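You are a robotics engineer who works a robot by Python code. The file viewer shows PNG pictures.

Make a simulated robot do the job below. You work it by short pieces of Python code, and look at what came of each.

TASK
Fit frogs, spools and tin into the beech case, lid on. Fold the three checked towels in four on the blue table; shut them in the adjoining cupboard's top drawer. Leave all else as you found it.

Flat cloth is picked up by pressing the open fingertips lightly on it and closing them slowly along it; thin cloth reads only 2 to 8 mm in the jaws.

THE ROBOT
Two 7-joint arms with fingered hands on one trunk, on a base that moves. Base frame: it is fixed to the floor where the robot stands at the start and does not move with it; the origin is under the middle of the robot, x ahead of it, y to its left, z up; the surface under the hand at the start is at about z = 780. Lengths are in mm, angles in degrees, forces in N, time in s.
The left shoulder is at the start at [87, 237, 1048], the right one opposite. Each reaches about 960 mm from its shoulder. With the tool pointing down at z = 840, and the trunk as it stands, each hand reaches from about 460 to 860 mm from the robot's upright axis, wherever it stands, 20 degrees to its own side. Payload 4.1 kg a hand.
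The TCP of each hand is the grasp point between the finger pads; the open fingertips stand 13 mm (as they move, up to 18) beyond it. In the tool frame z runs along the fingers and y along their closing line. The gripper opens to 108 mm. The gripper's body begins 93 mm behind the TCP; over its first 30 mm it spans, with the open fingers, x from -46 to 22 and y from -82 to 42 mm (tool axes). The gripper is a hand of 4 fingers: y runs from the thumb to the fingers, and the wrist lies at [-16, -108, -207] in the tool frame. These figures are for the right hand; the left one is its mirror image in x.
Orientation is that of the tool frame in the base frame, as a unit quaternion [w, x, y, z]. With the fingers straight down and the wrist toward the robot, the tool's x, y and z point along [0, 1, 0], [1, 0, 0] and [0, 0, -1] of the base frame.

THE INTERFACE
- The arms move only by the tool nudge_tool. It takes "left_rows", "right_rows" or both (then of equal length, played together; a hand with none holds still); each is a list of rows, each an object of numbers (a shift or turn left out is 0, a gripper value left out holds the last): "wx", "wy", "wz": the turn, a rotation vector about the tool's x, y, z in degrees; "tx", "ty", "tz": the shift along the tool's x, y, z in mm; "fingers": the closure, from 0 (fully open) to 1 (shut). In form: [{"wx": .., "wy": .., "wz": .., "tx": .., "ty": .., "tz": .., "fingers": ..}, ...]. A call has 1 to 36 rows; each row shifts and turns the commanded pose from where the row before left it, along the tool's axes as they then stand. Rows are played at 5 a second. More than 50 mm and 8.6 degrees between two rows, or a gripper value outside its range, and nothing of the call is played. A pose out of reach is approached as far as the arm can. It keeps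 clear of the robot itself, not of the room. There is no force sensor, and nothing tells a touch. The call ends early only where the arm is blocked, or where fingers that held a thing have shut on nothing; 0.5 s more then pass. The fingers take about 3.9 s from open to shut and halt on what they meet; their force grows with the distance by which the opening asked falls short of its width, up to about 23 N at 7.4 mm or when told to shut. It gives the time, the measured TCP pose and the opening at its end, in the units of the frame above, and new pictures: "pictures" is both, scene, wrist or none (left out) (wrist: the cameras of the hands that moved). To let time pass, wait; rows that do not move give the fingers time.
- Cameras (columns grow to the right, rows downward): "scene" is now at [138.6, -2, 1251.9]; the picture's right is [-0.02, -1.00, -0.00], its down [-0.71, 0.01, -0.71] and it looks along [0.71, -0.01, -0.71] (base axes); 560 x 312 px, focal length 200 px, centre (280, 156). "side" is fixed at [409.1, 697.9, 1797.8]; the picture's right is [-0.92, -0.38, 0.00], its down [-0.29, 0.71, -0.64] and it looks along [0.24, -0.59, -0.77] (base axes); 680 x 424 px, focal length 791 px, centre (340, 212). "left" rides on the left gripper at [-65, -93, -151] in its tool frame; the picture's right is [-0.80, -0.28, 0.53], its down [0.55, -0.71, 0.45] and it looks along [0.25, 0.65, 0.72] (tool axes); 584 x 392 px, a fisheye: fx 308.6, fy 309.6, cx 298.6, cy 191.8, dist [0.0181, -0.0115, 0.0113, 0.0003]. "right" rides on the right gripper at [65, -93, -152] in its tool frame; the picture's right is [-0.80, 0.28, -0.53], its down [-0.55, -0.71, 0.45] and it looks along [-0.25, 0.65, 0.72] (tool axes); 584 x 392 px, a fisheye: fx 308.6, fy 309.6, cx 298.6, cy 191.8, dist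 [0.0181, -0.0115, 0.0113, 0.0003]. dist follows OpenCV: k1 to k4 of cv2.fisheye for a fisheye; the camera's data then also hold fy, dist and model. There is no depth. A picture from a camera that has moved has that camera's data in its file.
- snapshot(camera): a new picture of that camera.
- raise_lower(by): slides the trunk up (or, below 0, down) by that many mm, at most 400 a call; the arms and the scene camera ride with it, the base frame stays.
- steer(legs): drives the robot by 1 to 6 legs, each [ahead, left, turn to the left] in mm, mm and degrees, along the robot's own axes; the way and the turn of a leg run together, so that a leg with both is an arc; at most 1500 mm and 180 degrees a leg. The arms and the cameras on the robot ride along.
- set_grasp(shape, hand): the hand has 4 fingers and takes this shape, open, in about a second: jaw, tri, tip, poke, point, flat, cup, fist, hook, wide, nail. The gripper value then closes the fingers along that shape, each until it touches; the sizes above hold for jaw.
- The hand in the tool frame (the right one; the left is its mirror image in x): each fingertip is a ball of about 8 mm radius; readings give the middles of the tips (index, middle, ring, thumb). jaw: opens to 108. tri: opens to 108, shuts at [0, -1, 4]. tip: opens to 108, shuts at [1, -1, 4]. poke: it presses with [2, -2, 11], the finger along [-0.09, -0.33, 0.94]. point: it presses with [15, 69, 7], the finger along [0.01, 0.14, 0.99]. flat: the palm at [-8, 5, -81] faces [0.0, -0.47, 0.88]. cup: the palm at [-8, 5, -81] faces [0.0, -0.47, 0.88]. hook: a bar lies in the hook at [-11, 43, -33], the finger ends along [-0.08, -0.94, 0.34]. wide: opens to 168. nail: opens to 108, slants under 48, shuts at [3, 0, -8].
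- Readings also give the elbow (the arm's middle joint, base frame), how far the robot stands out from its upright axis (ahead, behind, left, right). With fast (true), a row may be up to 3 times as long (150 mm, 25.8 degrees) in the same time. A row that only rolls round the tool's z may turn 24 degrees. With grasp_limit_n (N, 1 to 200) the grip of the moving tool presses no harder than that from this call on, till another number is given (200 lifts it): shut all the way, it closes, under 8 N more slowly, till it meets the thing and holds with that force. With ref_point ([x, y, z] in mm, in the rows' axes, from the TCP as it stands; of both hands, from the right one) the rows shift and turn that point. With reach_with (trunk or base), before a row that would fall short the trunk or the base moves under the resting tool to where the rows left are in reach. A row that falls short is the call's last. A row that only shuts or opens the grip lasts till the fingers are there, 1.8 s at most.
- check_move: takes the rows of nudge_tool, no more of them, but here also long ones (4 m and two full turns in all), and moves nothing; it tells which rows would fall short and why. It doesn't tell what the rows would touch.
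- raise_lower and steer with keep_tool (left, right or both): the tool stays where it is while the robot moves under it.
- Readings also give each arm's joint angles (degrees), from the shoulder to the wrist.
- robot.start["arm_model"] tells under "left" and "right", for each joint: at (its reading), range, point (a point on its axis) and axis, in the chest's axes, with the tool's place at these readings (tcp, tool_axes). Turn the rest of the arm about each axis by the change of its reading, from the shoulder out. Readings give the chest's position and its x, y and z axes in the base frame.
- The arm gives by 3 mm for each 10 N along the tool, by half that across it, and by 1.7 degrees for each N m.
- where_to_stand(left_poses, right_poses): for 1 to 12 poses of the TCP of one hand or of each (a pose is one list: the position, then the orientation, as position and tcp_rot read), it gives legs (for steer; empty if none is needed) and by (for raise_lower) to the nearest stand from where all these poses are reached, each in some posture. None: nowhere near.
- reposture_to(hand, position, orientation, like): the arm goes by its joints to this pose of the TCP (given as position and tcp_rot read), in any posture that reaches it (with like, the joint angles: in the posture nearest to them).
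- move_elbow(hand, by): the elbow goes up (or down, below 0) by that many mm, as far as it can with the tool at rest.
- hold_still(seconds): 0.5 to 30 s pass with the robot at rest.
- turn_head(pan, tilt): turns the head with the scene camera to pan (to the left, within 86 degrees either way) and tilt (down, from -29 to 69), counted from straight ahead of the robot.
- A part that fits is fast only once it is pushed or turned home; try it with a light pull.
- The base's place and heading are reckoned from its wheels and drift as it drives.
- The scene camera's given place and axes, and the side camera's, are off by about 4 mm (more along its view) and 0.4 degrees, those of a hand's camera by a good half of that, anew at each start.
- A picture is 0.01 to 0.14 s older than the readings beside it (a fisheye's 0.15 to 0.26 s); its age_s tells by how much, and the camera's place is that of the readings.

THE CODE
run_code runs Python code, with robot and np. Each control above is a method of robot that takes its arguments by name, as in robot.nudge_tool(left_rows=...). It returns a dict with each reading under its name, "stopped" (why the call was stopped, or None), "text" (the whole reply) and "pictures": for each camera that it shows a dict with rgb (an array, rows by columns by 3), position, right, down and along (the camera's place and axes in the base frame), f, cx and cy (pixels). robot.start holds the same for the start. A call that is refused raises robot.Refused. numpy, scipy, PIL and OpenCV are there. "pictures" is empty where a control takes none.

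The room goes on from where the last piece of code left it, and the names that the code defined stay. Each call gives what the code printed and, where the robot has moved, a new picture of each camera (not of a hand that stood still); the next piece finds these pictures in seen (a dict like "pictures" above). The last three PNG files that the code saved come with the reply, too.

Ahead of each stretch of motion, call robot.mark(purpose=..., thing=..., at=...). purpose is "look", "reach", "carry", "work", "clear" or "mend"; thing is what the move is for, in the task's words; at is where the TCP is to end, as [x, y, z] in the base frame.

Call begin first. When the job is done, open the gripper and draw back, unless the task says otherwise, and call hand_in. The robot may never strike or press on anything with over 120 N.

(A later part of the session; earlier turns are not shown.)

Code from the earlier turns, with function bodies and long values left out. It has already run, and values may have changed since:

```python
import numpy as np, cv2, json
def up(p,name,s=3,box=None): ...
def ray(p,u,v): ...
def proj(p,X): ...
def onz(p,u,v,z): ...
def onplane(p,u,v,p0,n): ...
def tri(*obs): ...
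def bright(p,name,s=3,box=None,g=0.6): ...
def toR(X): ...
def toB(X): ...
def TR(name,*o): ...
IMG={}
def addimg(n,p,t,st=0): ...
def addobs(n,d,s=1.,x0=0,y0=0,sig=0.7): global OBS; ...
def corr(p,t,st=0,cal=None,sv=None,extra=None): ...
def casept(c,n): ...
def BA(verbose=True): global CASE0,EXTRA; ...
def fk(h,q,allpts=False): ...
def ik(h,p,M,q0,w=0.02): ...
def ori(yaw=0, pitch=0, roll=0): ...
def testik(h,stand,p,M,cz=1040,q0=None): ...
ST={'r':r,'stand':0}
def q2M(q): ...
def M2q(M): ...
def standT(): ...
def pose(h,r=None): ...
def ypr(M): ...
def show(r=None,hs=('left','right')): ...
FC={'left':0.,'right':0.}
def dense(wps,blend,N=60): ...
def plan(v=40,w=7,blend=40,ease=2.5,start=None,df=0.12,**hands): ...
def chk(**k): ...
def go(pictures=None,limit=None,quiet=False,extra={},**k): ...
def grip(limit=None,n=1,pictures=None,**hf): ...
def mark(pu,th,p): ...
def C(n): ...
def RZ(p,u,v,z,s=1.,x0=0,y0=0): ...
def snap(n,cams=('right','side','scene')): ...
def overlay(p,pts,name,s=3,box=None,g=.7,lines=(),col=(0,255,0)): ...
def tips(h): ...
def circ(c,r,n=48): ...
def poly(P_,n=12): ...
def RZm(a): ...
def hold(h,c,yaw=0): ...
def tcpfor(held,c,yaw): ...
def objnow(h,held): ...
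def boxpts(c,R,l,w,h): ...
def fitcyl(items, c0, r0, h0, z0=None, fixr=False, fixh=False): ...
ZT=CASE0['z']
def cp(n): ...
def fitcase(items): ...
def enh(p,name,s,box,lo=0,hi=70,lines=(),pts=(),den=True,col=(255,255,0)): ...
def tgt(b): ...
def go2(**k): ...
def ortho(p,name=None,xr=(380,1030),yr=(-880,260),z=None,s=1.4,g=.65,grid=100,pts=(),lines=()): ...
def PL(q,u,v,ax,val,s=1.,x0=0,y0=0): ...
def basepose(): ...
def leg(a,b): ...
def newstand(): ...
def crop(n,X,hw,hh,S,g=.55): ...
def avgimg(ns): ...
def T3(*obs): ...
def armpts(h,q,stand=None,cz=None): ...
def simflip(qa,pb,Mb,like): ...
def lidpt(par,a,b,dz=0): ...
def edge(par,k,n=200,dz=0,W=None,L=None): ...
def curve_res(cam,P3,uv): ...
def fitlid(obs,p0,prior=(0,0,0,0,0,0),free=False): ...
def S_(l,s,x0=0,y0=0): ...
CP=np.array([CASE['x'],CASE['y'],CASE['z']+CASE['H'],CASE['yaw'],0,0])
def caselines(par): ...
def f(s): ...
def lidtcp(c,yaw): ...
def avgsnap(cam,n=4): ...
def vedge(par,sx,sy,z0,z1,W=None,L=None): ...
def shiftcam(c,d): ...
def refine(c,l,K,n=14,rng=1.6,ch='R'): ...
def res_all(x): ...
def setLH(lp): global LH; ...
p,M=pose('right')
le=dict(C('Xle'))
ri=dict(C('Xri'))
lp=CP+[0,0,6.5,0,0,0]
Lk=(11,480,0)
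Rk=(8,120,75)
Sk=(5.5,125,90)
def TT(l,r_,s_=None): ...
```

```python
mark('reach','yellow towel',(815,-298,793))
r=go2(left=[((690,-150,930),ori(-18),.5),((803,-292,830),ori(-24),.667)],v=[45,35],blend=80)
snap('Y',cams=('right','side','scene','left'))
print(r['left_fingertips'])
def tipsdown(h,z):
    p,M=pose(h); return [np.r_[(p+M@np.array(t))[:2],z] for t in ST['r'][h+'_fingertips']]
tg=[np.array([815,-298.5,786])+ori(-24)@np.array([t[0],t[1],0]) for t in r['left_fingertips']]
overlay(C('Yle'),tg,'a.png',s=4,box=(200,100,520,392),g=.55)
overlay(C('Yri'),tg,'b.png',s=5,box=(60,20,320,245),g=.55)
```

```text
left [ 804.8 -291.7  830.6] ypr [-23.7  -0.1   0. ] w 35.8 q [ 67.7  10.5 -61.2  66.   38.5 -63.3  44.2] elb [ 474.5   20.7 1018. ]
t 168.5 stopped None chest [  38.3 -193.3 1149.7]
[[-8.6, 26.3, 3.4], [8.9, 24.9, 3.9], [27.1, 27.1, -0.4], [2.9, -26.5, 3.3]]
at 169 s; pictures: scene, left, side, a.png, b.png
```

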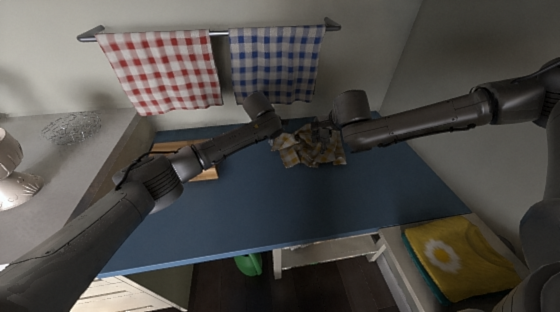

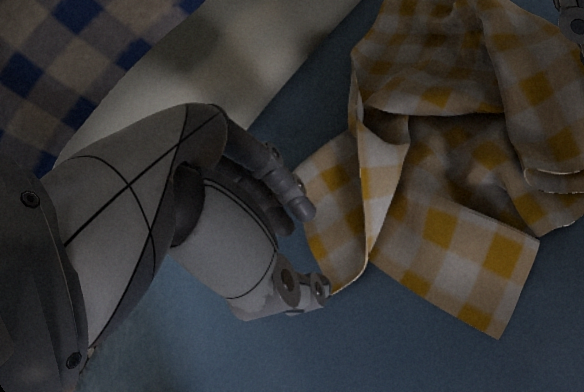

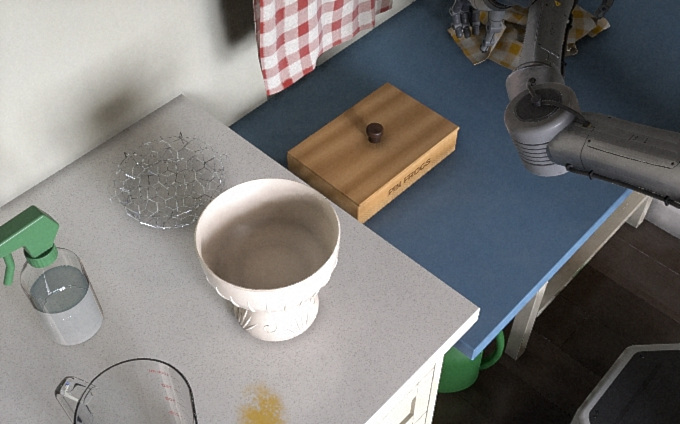

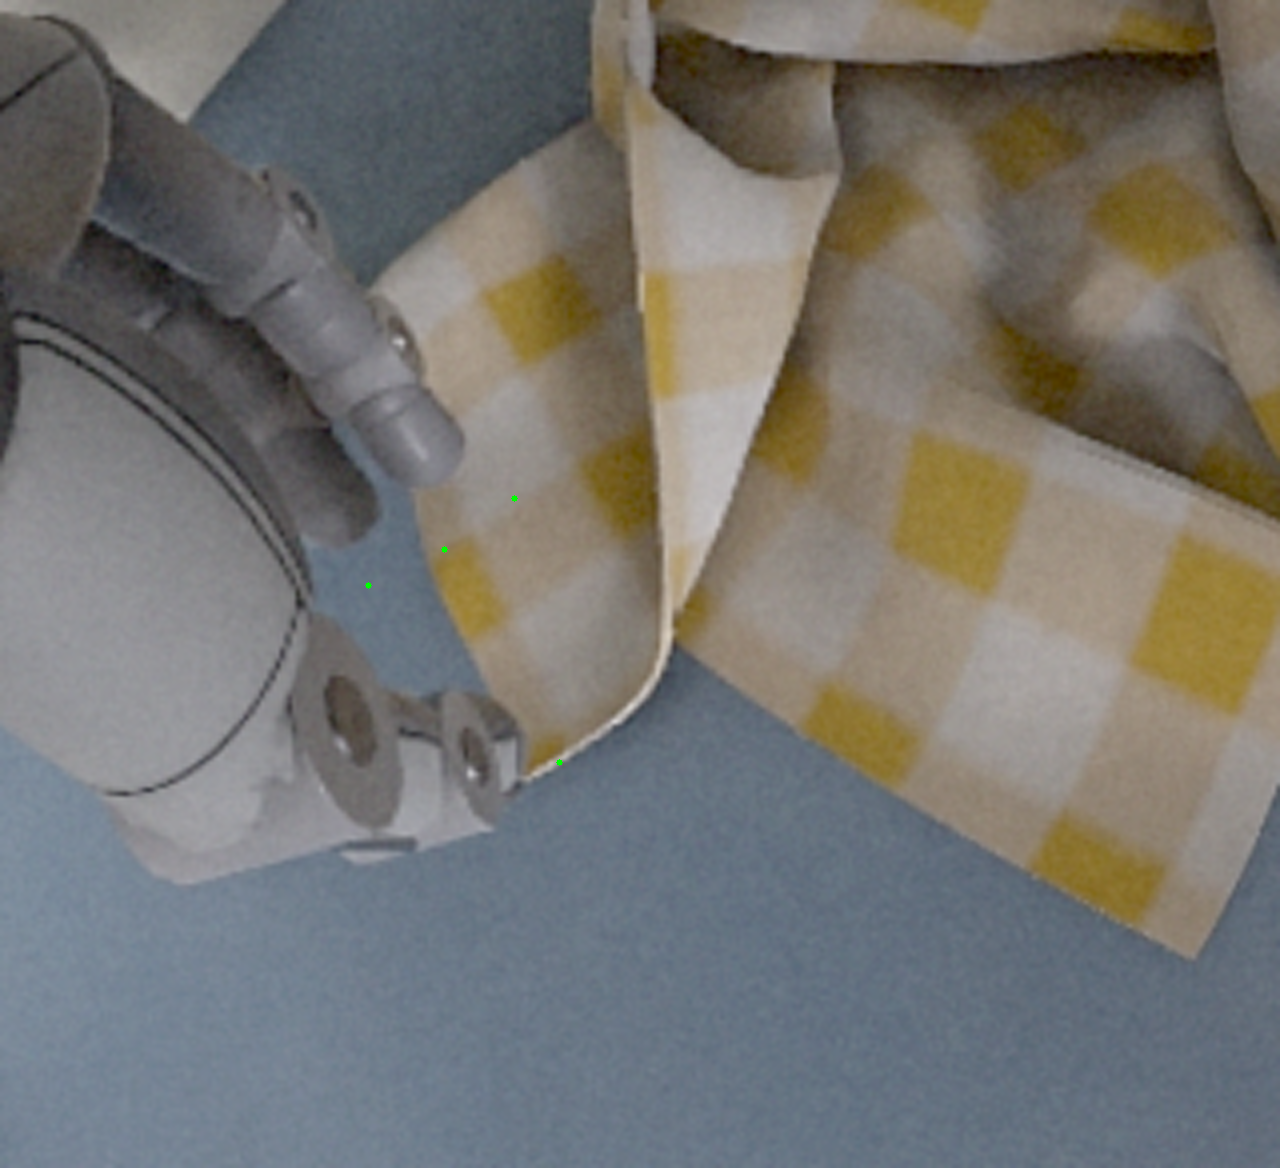

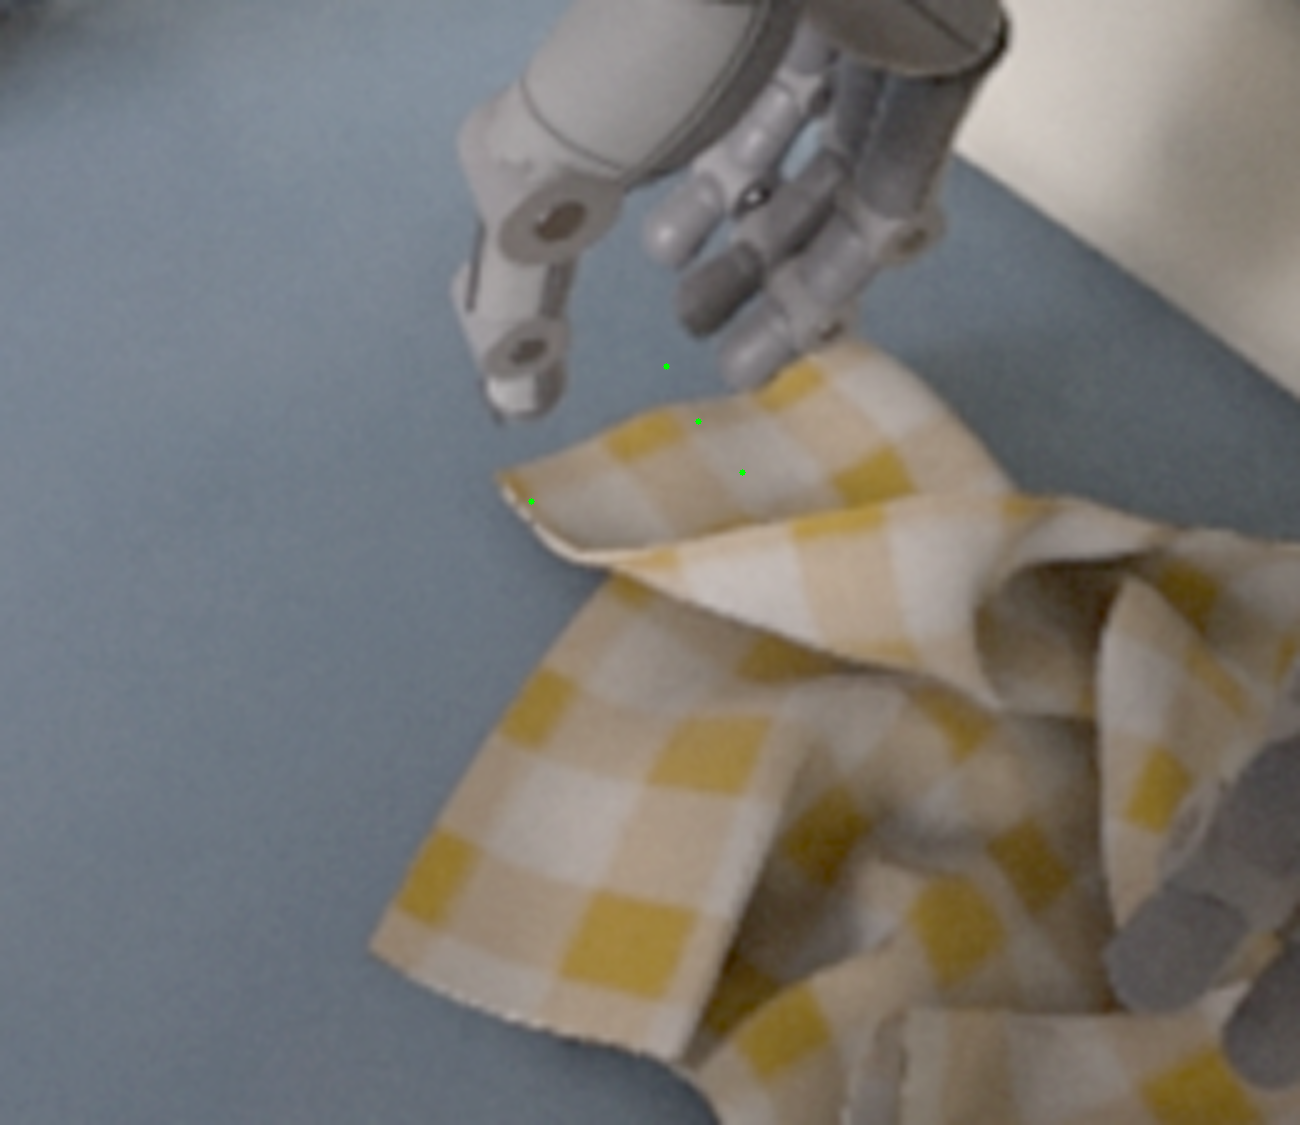

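```python
def close(limit=None,step=.045,to=1.,**hs):
    # slow closing of one or both hands
    n=int(np.ceil(max((to-FC[h])/step for h in hs)))
    kw={h+'_rows':[{'fingers':float(FC[h]+(to-FC[h])*(i+1)/n)} for i in range(n)] for h in hs}
    if limit: kw['grasp_limit_n']=limit
    r=robot.nudge_tool(**kw); ST['r']=r
    for h in hs: FC[h]=to; print(h,'w',r[h+'_grip_width'],r[h+'_fingertips'],pose(h)[0].round(1),r['stopped'],r['time'])
    return r
r=go2(left=[((818.5,-302,806),ori(-24)),((818.5,-302,792),ori(-24))],v=[15,7],blend=8)
print(r['left_fingertips'])
snap('Z',cams=('right','left'))
close(limit=200,left=1)
snap('a1',cams=('right','left'))
bright(C('Zri'),'a.png',s=5,box=(110,30,320,200),g=.55)
bright(C('a1ri'),'b.png',s=6,box=(110,30,320,200),g=.55)
bright(C('a1le'),'c.png',s=5,box=(230,150,480,360),g=.55)
```

```text
left [ 818.6 -302.7  794.5] ypr [-24.2   0.6   0.2] w 35.5 q [ 67.5   6.1 -62.5  55.9  38.1 -56.3  41.4] elb [ 467.9   -7.4 1010. ]
t 170.4 stopped None chest [  37.4 -193.2 1149.8]
[[-7.3, 24.7, 3.6], [10.4, 25.3, 4.4], [27.1, 27.1, -0.4], [2.9, -26.5, 3.3]]
left w 0.0 [[-10.0, 4.0, 4.4], [8.3, 0.2, 4.0], [27.8, -0.3, 0.3], [-1.1, -3.4, 3.2]] [ 818.8 -302.   794.9] None 174.8
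at 175 s; pictures: scene, left, side, a.png, b.png, c.png
```

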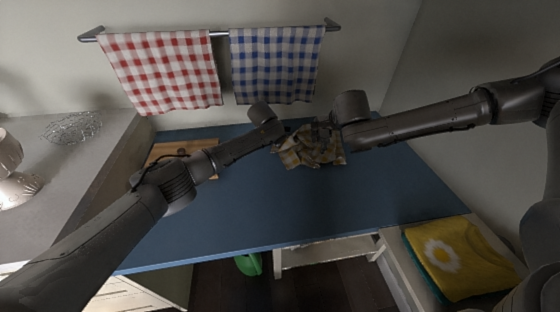

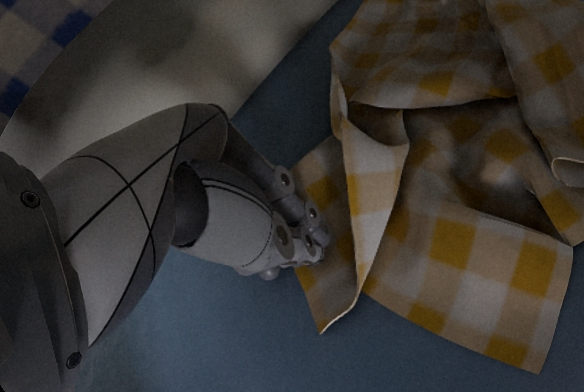

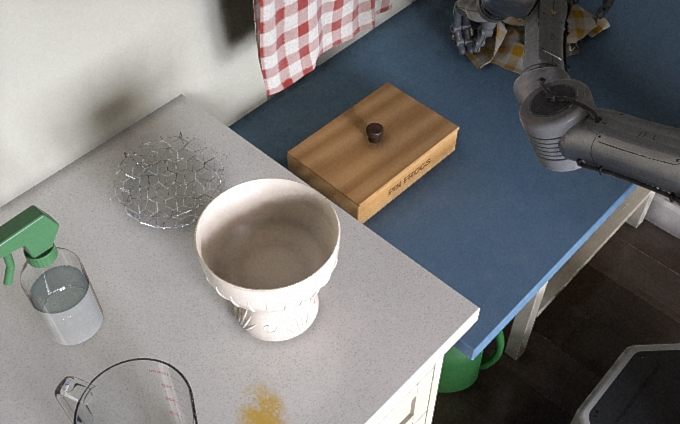

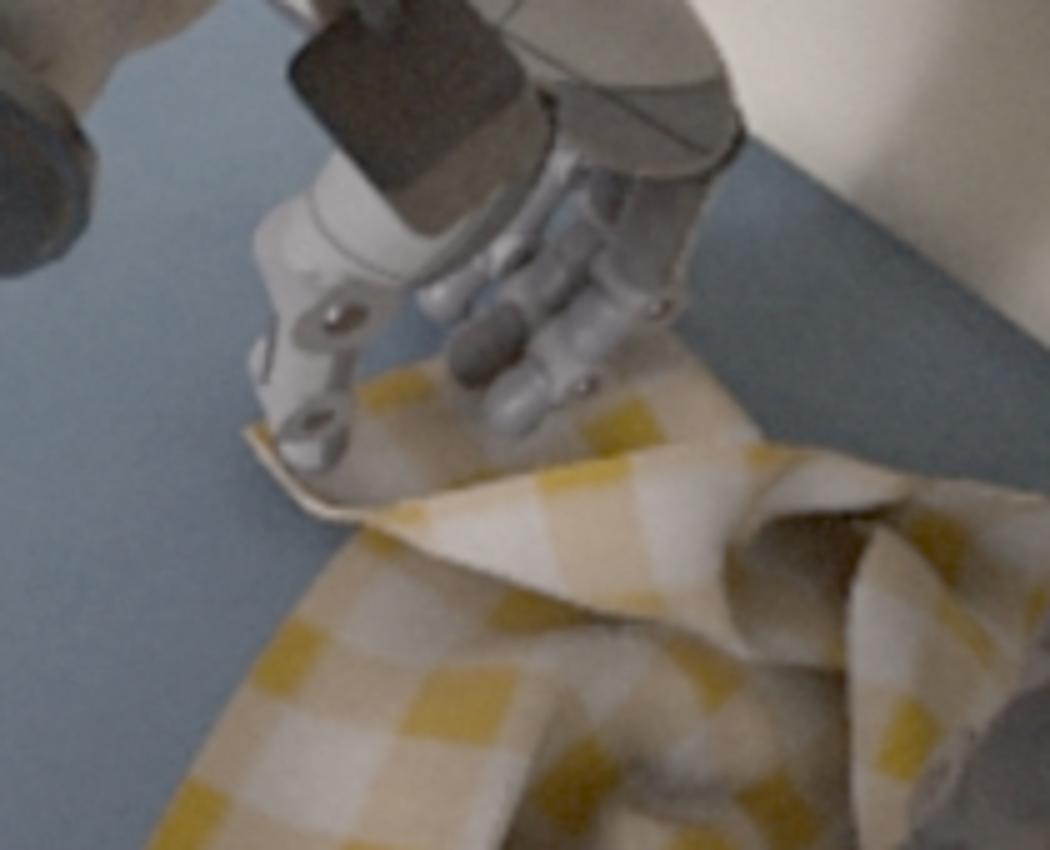

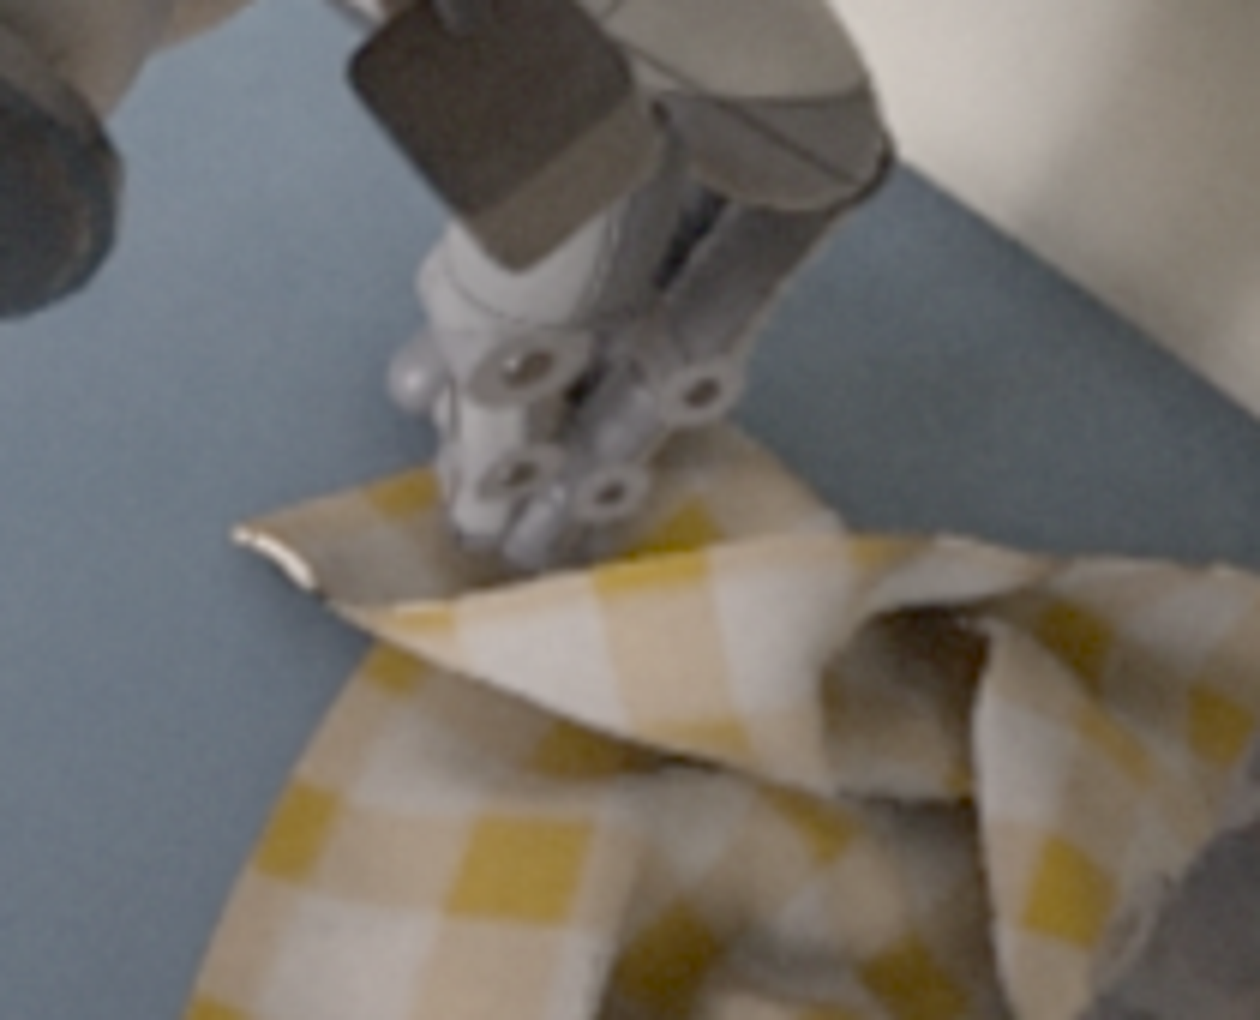

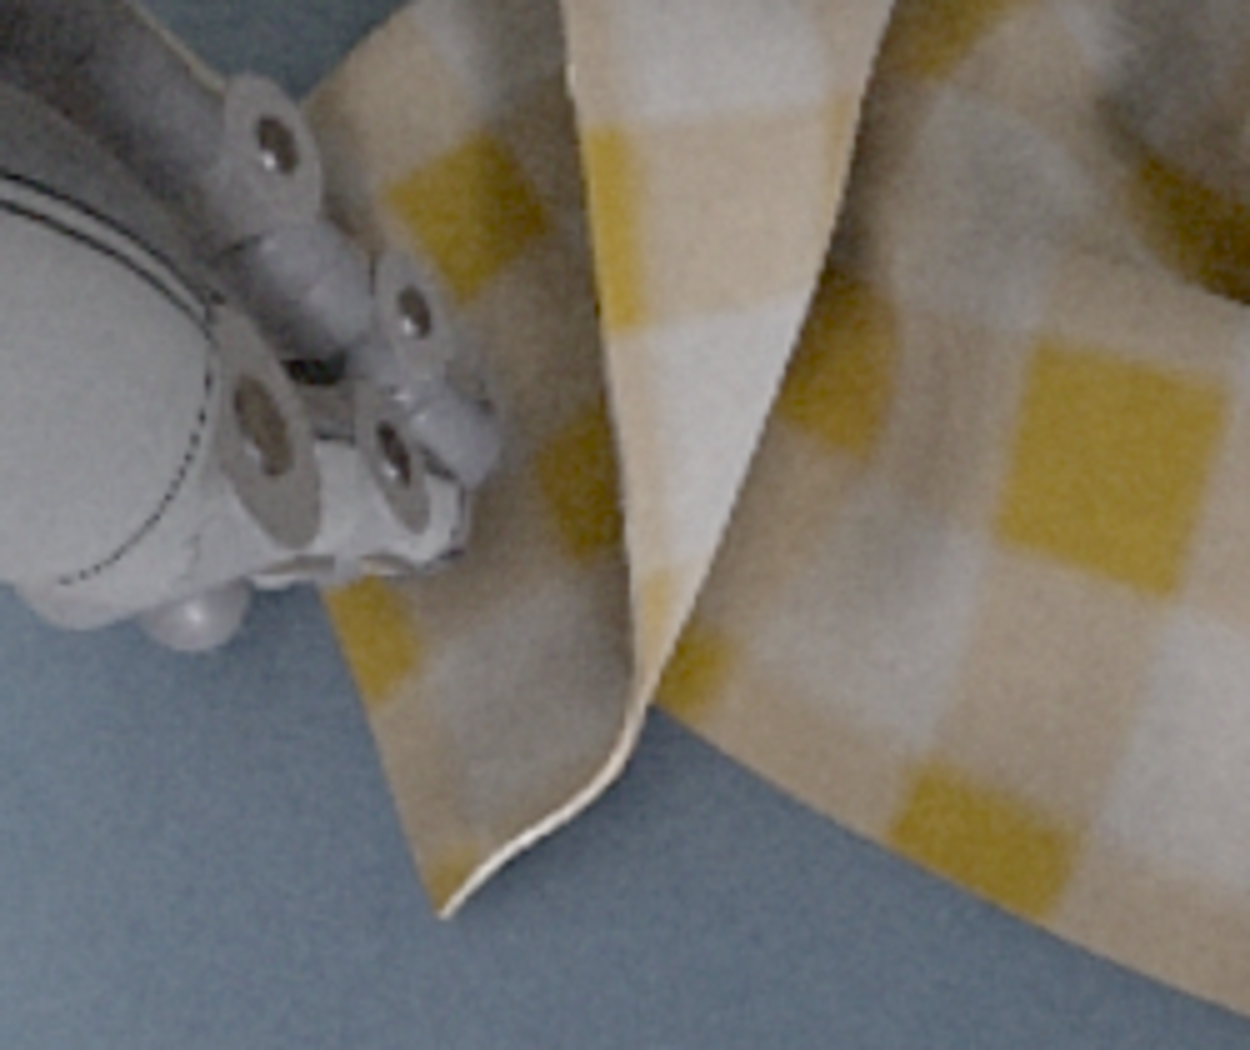

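```python
snap('a2',cams=('right','left','side','scene'))
le=dict(C('a2le')); le['rgb']=avgsnap('left'); ri=dict(C('a2ri')); ri['rgb']=avgsnap('right')
bright(le,'a.png',s=8,box=(270,200,420,350),g=.5)
bright(ri,'b.png',s=14,box=(135,90,235,160),g=.5)
bright(dict(rgb=avgsnap('side')),'c.png',s=10,box=(430,0,560,90),g=.7)
```

```text
at 176 s; pictures: a.png, b.png, c.png
```

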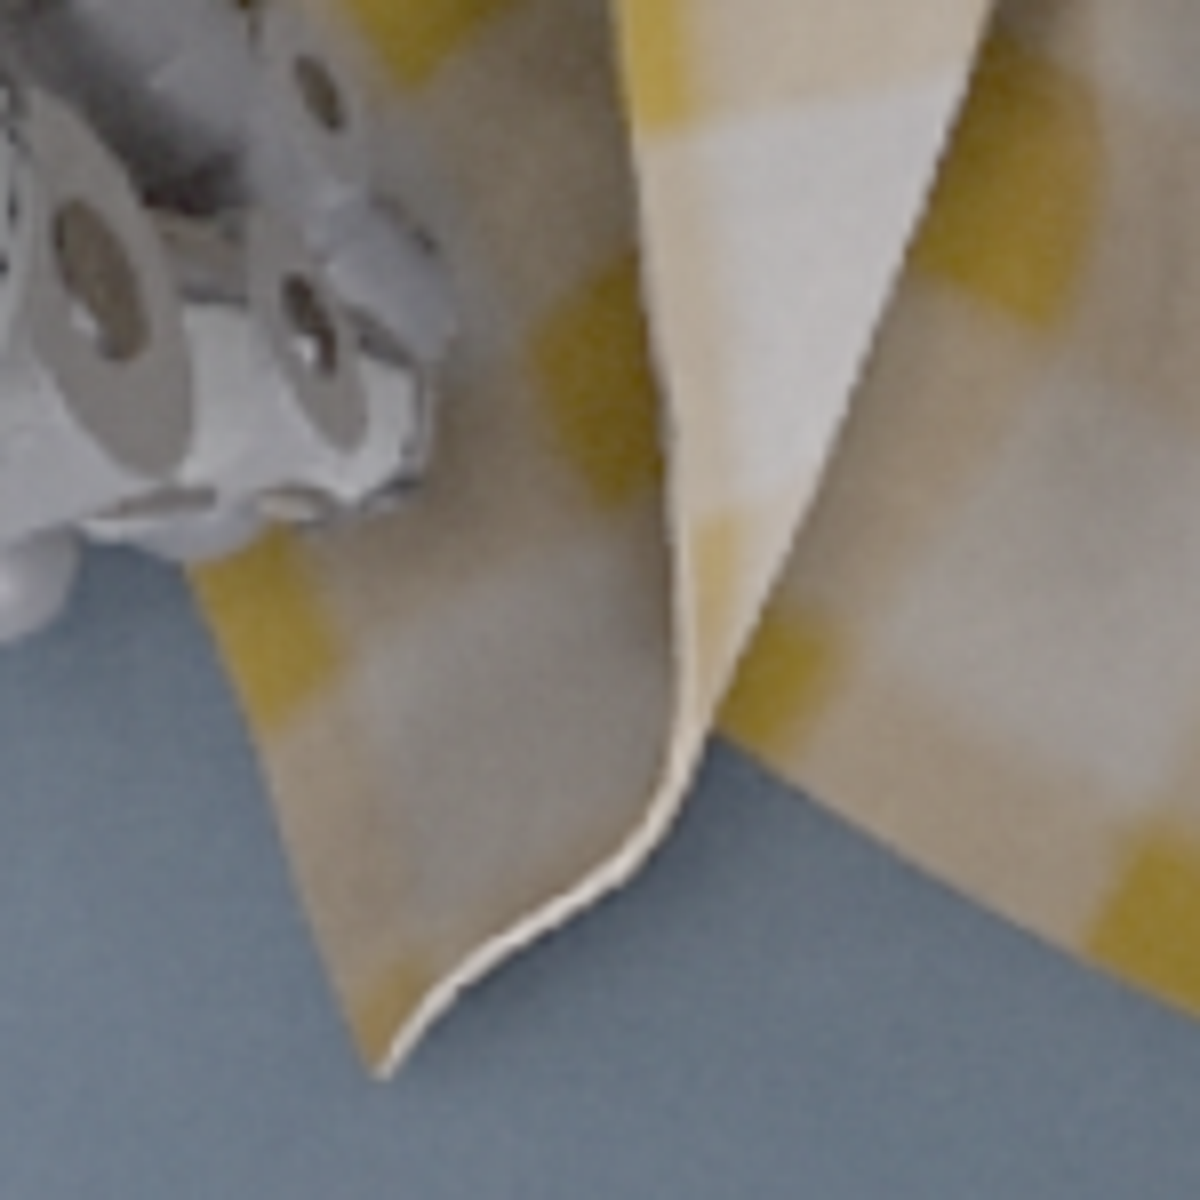

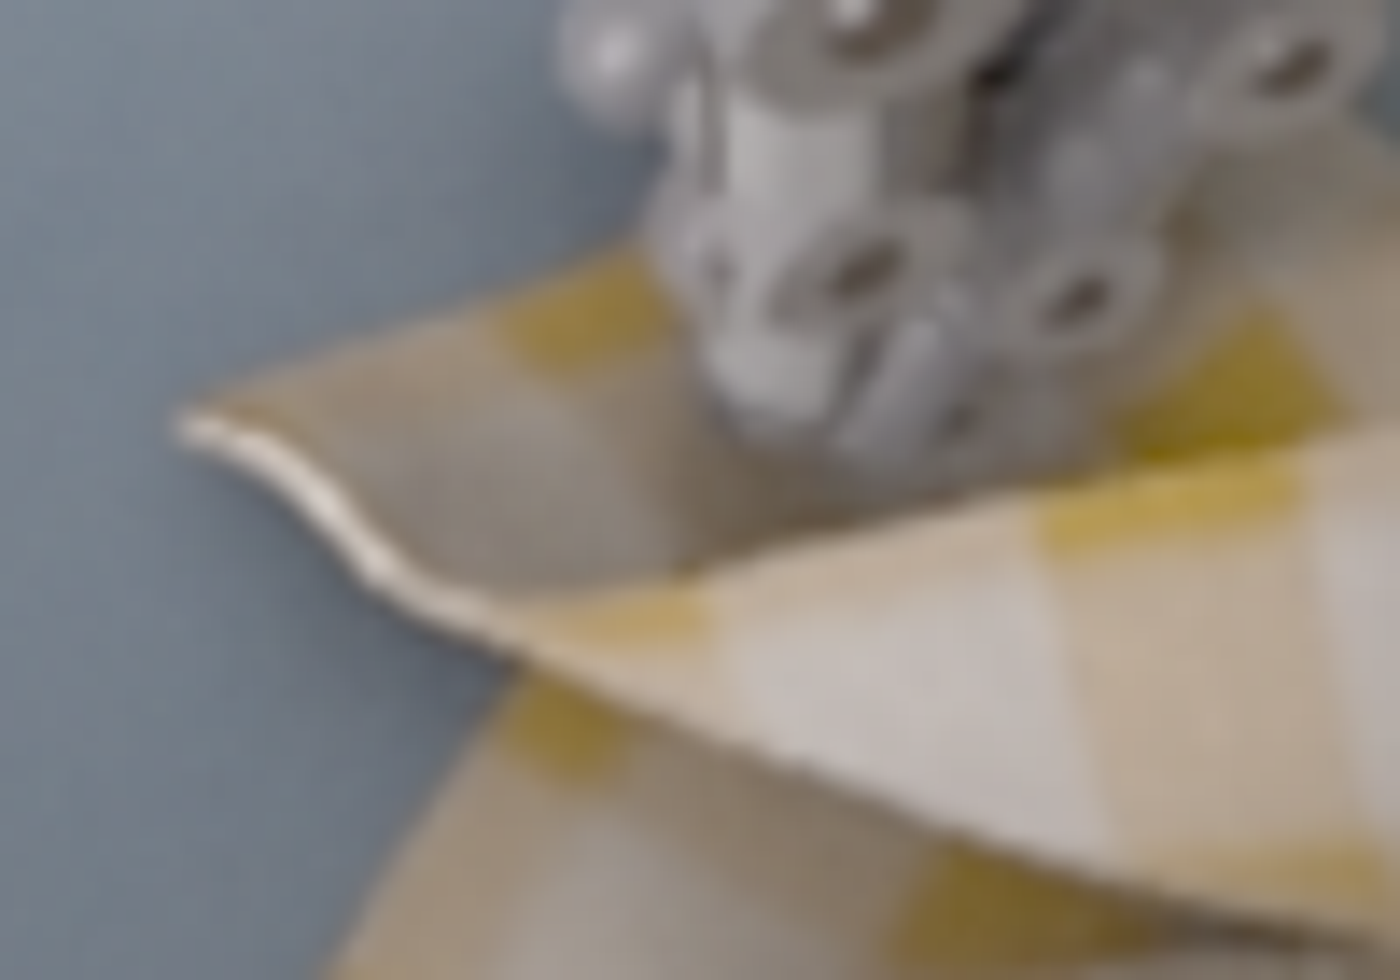

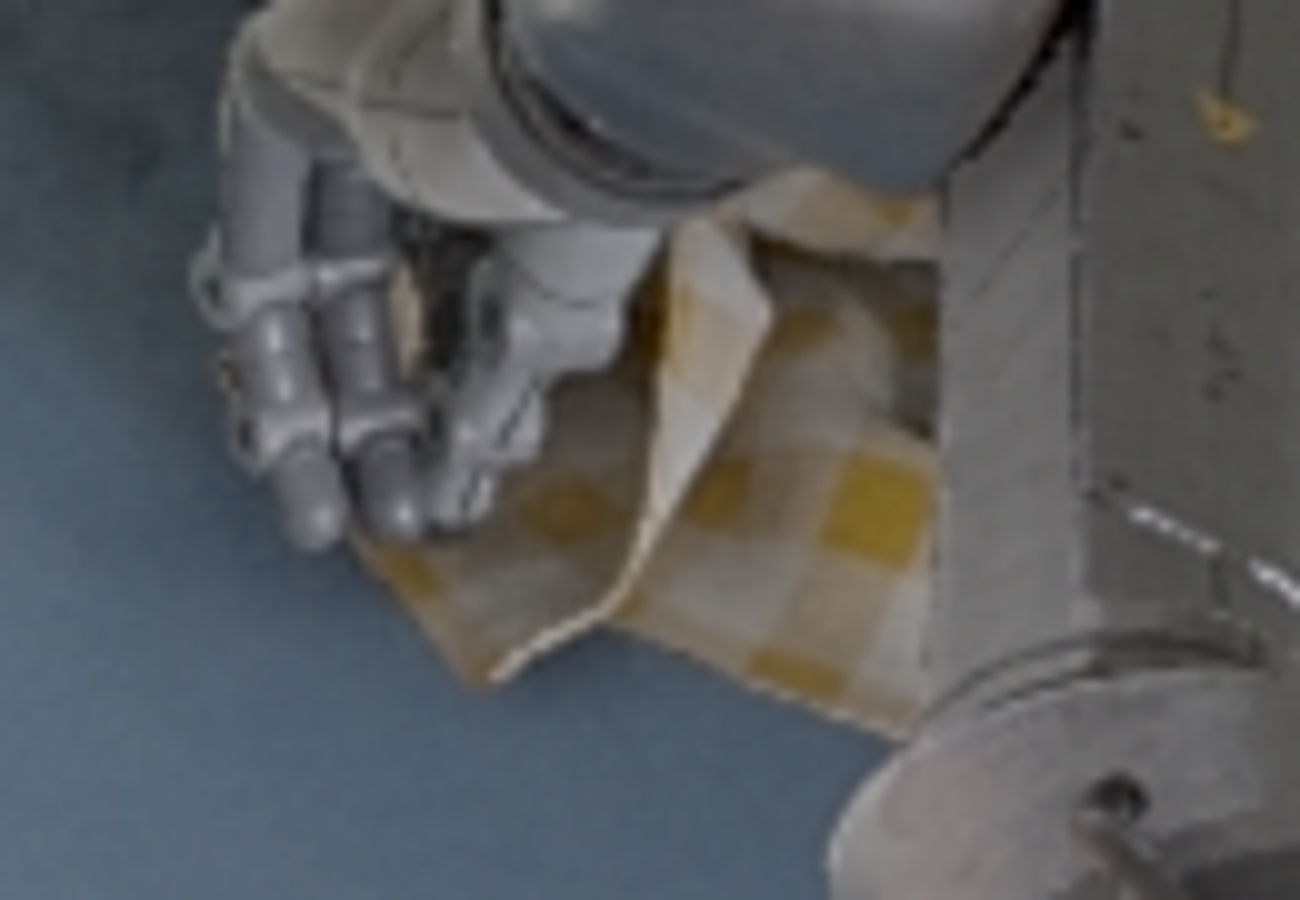

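```python
def TT(l,r_,s_=None):
    o=[('a2le',)+l+(8,270,200),('a2ri',)+r_+(14,135,90)]+([('a2si',)+s_+(10,430,0)] if s_ else []); return T3(*o)
print('B',TT((382,1078),(175,425),(485,688)))
print('e10',TT((440,995),(275,455)))
print('kink',TT((680,780),(480,620),(625,585)))
print('top1',TT((682,515),(700,580)))
print('top2',TT((638,148),(1030,495)))
print('Yedge',TT((270,745),(495,315)))
print('panel edge',RZ(le,720,738,785,8,270,200),RZ(le,1090,955,785,8,270,200))
print(ST['r']['left_fingertips'])
```

```text
B (array([ 780. , -270.3,  783.8]), [2.7, 2.3, 1.1])
e10 (array([ 783.5, -277.3,  782.2]), [1.8, 1.8])
kink (array([ 771.9, -302.5,  795.3]), [2.8, 2.2, 1.5])
top1 (array([ 778. , -316. ,  807.5]), [3.0, 3.0])
top2 (array([ 784.2, -332.7,  827.5]), [2.1, 2.1])
Yedge (array([ 809.5, -281.3,  780.7]), [1.6, 1.6])
panel edge [ 778.3 -307.2  785. ] [ 747.4 -311.9  785. ]
[[-10.0, 4.0, 4.4], [8.3, 0.2, 4.0], [27.8, -0.3, 0.3], [-1.1, -3.4, 3.2]]
at 176 s; pictures: none, as the robot has not moved
```

```python
mark('mend','yellow towel',(779,-306,795))
r=go2(left=[((815,-302,818),ori(-20),.92),((780,-306,820),ori(-5),.63),((779,-306,796.5),ori(-5),.63)],v=[12,20,8],blend=8,df=.06)
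print(r['left_fingertips'])
snap('b1',cams=('right','left'))
bright(C('b1ri'),'a.png',s=6,box=(110,30,320,200),g=.55)
bright(C('b1le'),'c.png',s=5,box=(230,150,480,360),g=.55)
```

```text
left [ 778.  -305.9  795.1] ypr [-5.2  0.   0.3] w 37.8 q [ 64.    4.9 -62.9  65.1  25.1 -72.7  66. ] elb [456.9  -9.3 987. ]
t 178.2 stopped None chest [  37.8 -193.4 1149.5]
[[-9.5, 28.1, 4.6], [9.9, 28.5, 3.6], [27.7, 28.3, -0.1], [1.2, -27.5, 3.3]]
at 178 s; pictures: scene, left, side, a.png, c.png
```

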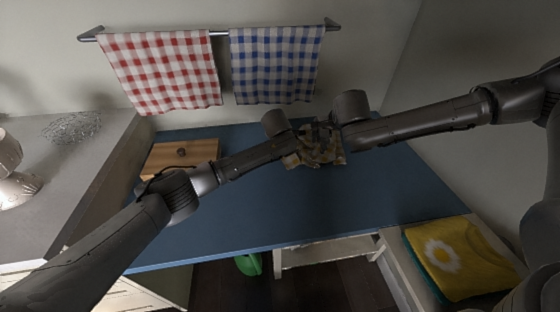

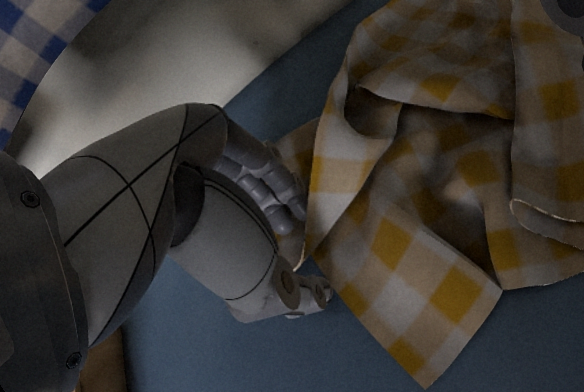

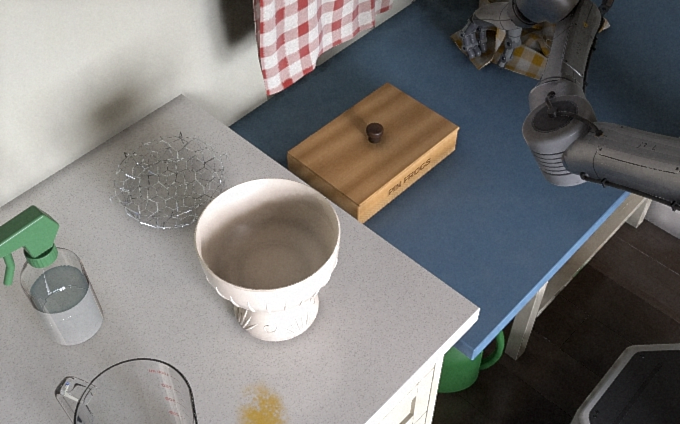

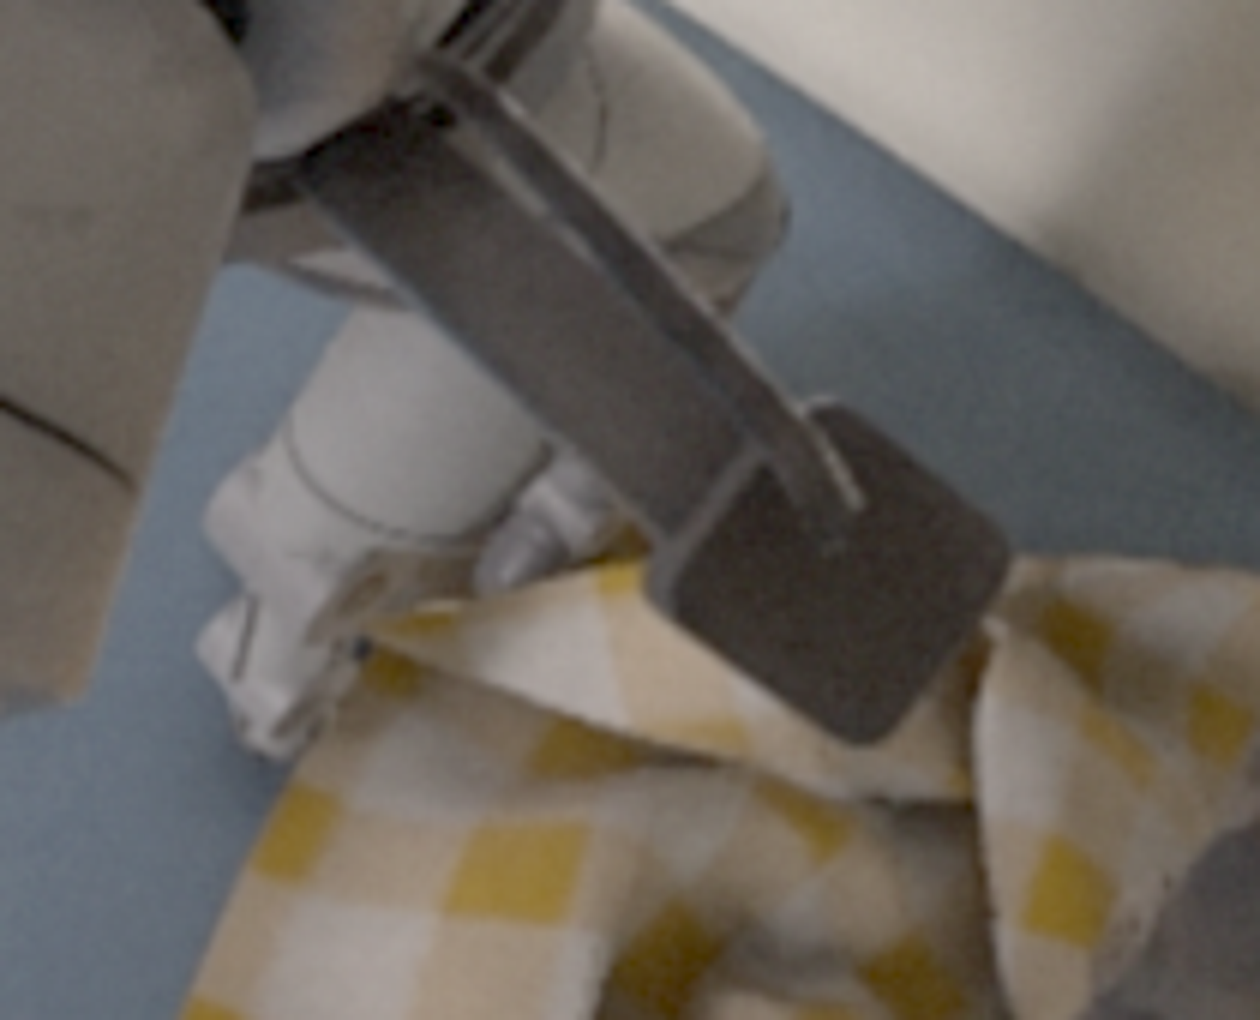

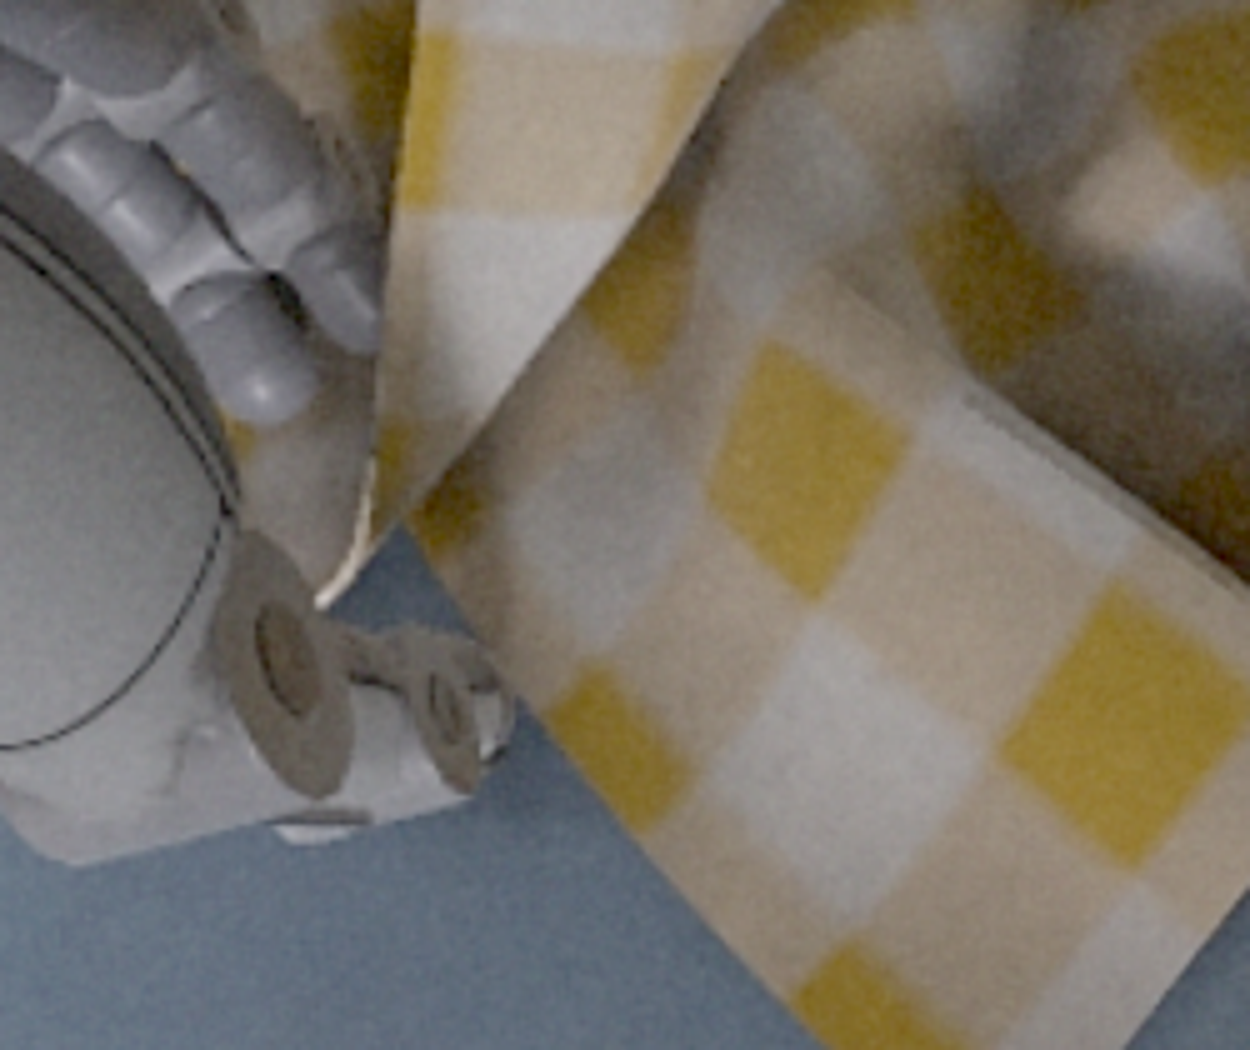

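```python
close(left=1,step=.05)
snap('b2',cams=('right','left'))
bright(C('b2le'),'a.png',s=5,box=(230,150,480,360),g=.55)
```

```text
left w 12.2 [[-8.6, 12.9, 3.2], [11.9, 13.5, 4.3], [27.9, 10.3, 0.4], [-1.9, -2.7, -0.5]] [ 777.9 -305.4  794.4] None 180.7
at 181 s; pictures: scene, left, side, a.png
```

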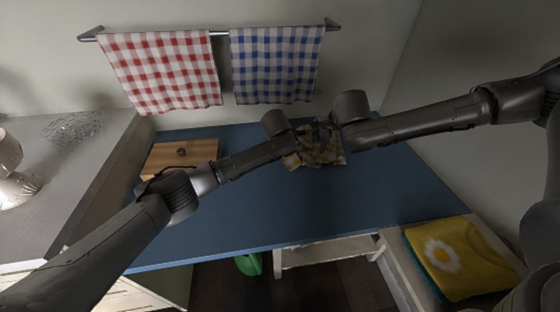

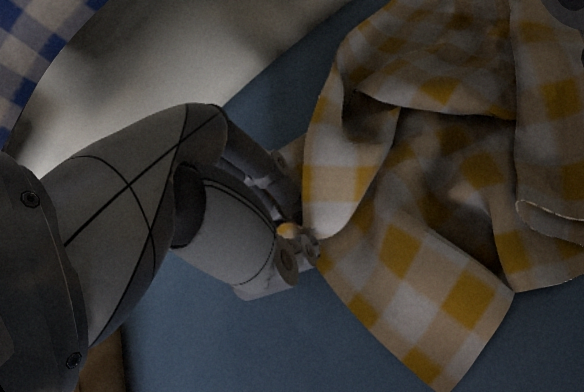

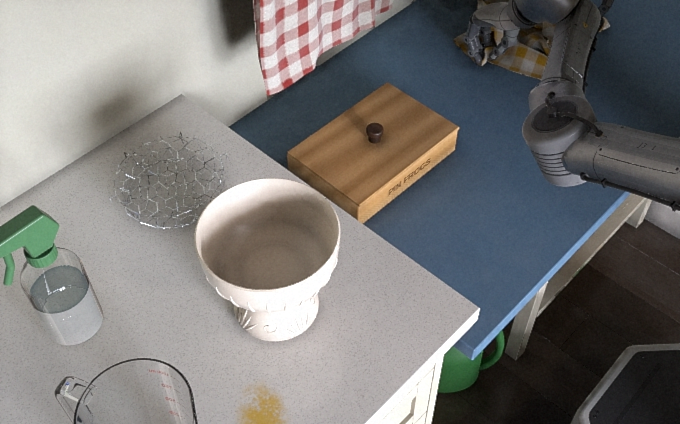

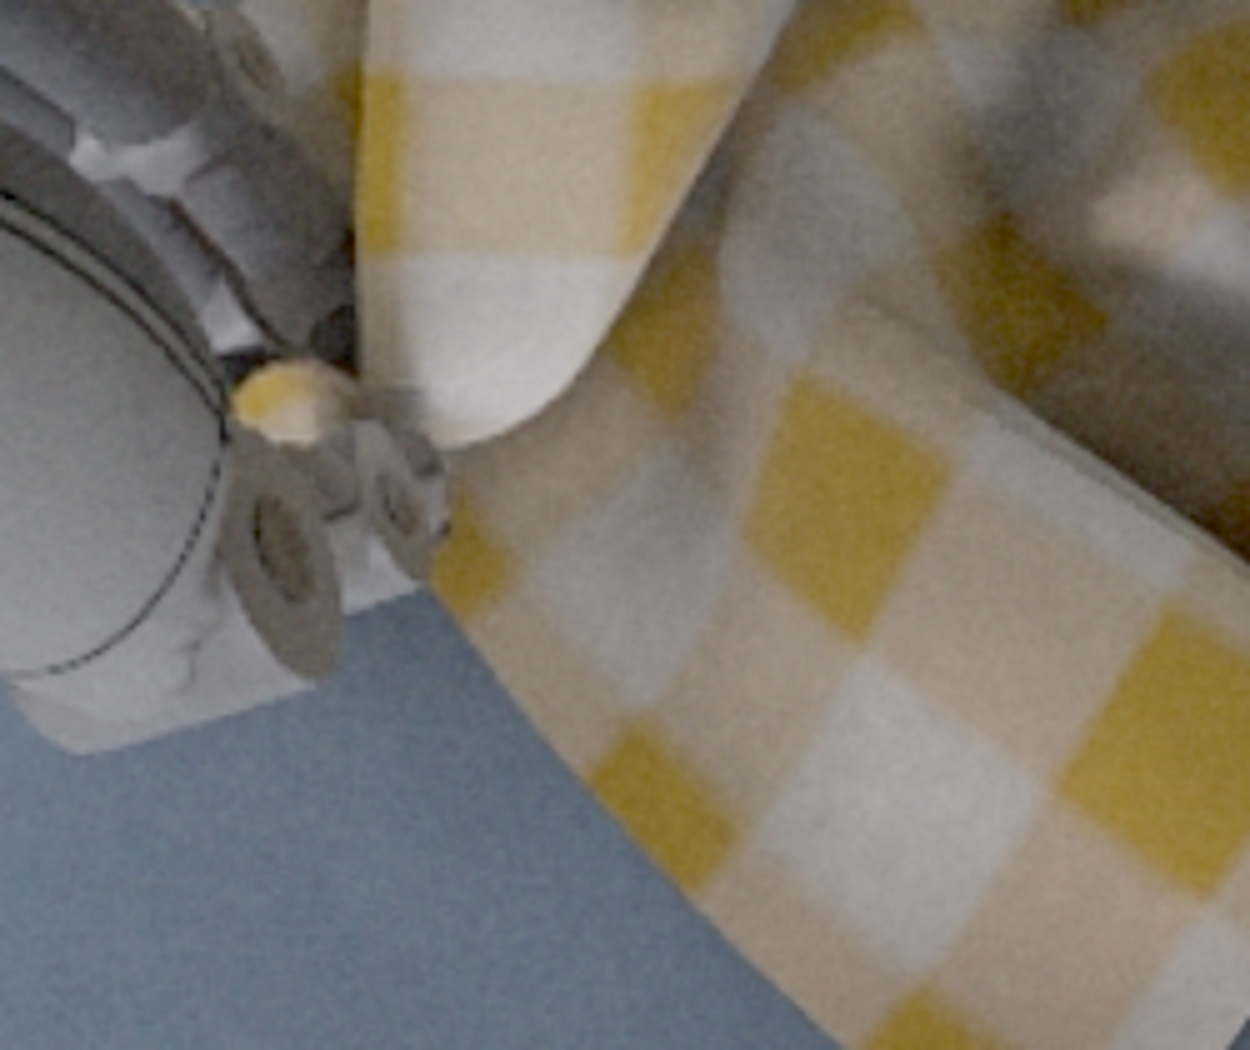

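```python
mark('carry','yellow towel',(790,-225,885))
r=go2(left=[((780,-295,830),ori(-12)),((790,-225,885),ori(-45))],v=[18,25],blend=20)
print(r['left_fingertips'])
snap('b3',cams=('right','left','side','scene'))
bright(C('b3ri'),'a.png',s=4,box=(20,0,340,300),g=.55)
bright(C('b3le'),'b.png',s=3,box=(180,60,584,392),g=.55)
bright(C('b3si'),'c.png',s=6,box=(430,0,640,130),g=.7)
```

```text
left [ 790.2 -225.4  883.5] ypr [-44.8   0.2  -0.3] w 6.7 q [ 67.4  24.  -56.2  79.6  57.4 -62.6  18.5] elb [ 478.5  107.5 1044. ]
t 183.4 stopped None chest [  38.3 -192.8 1150.4]
[[-7.2, 14.0, 4.8], [10.1, 10.7, 3.8], [27.8, 5.8, 0.3], [-2.0, -1.5, -0.1]]
at 183 s; pictures: scene, left, side, a.png, b.png, c.png
```

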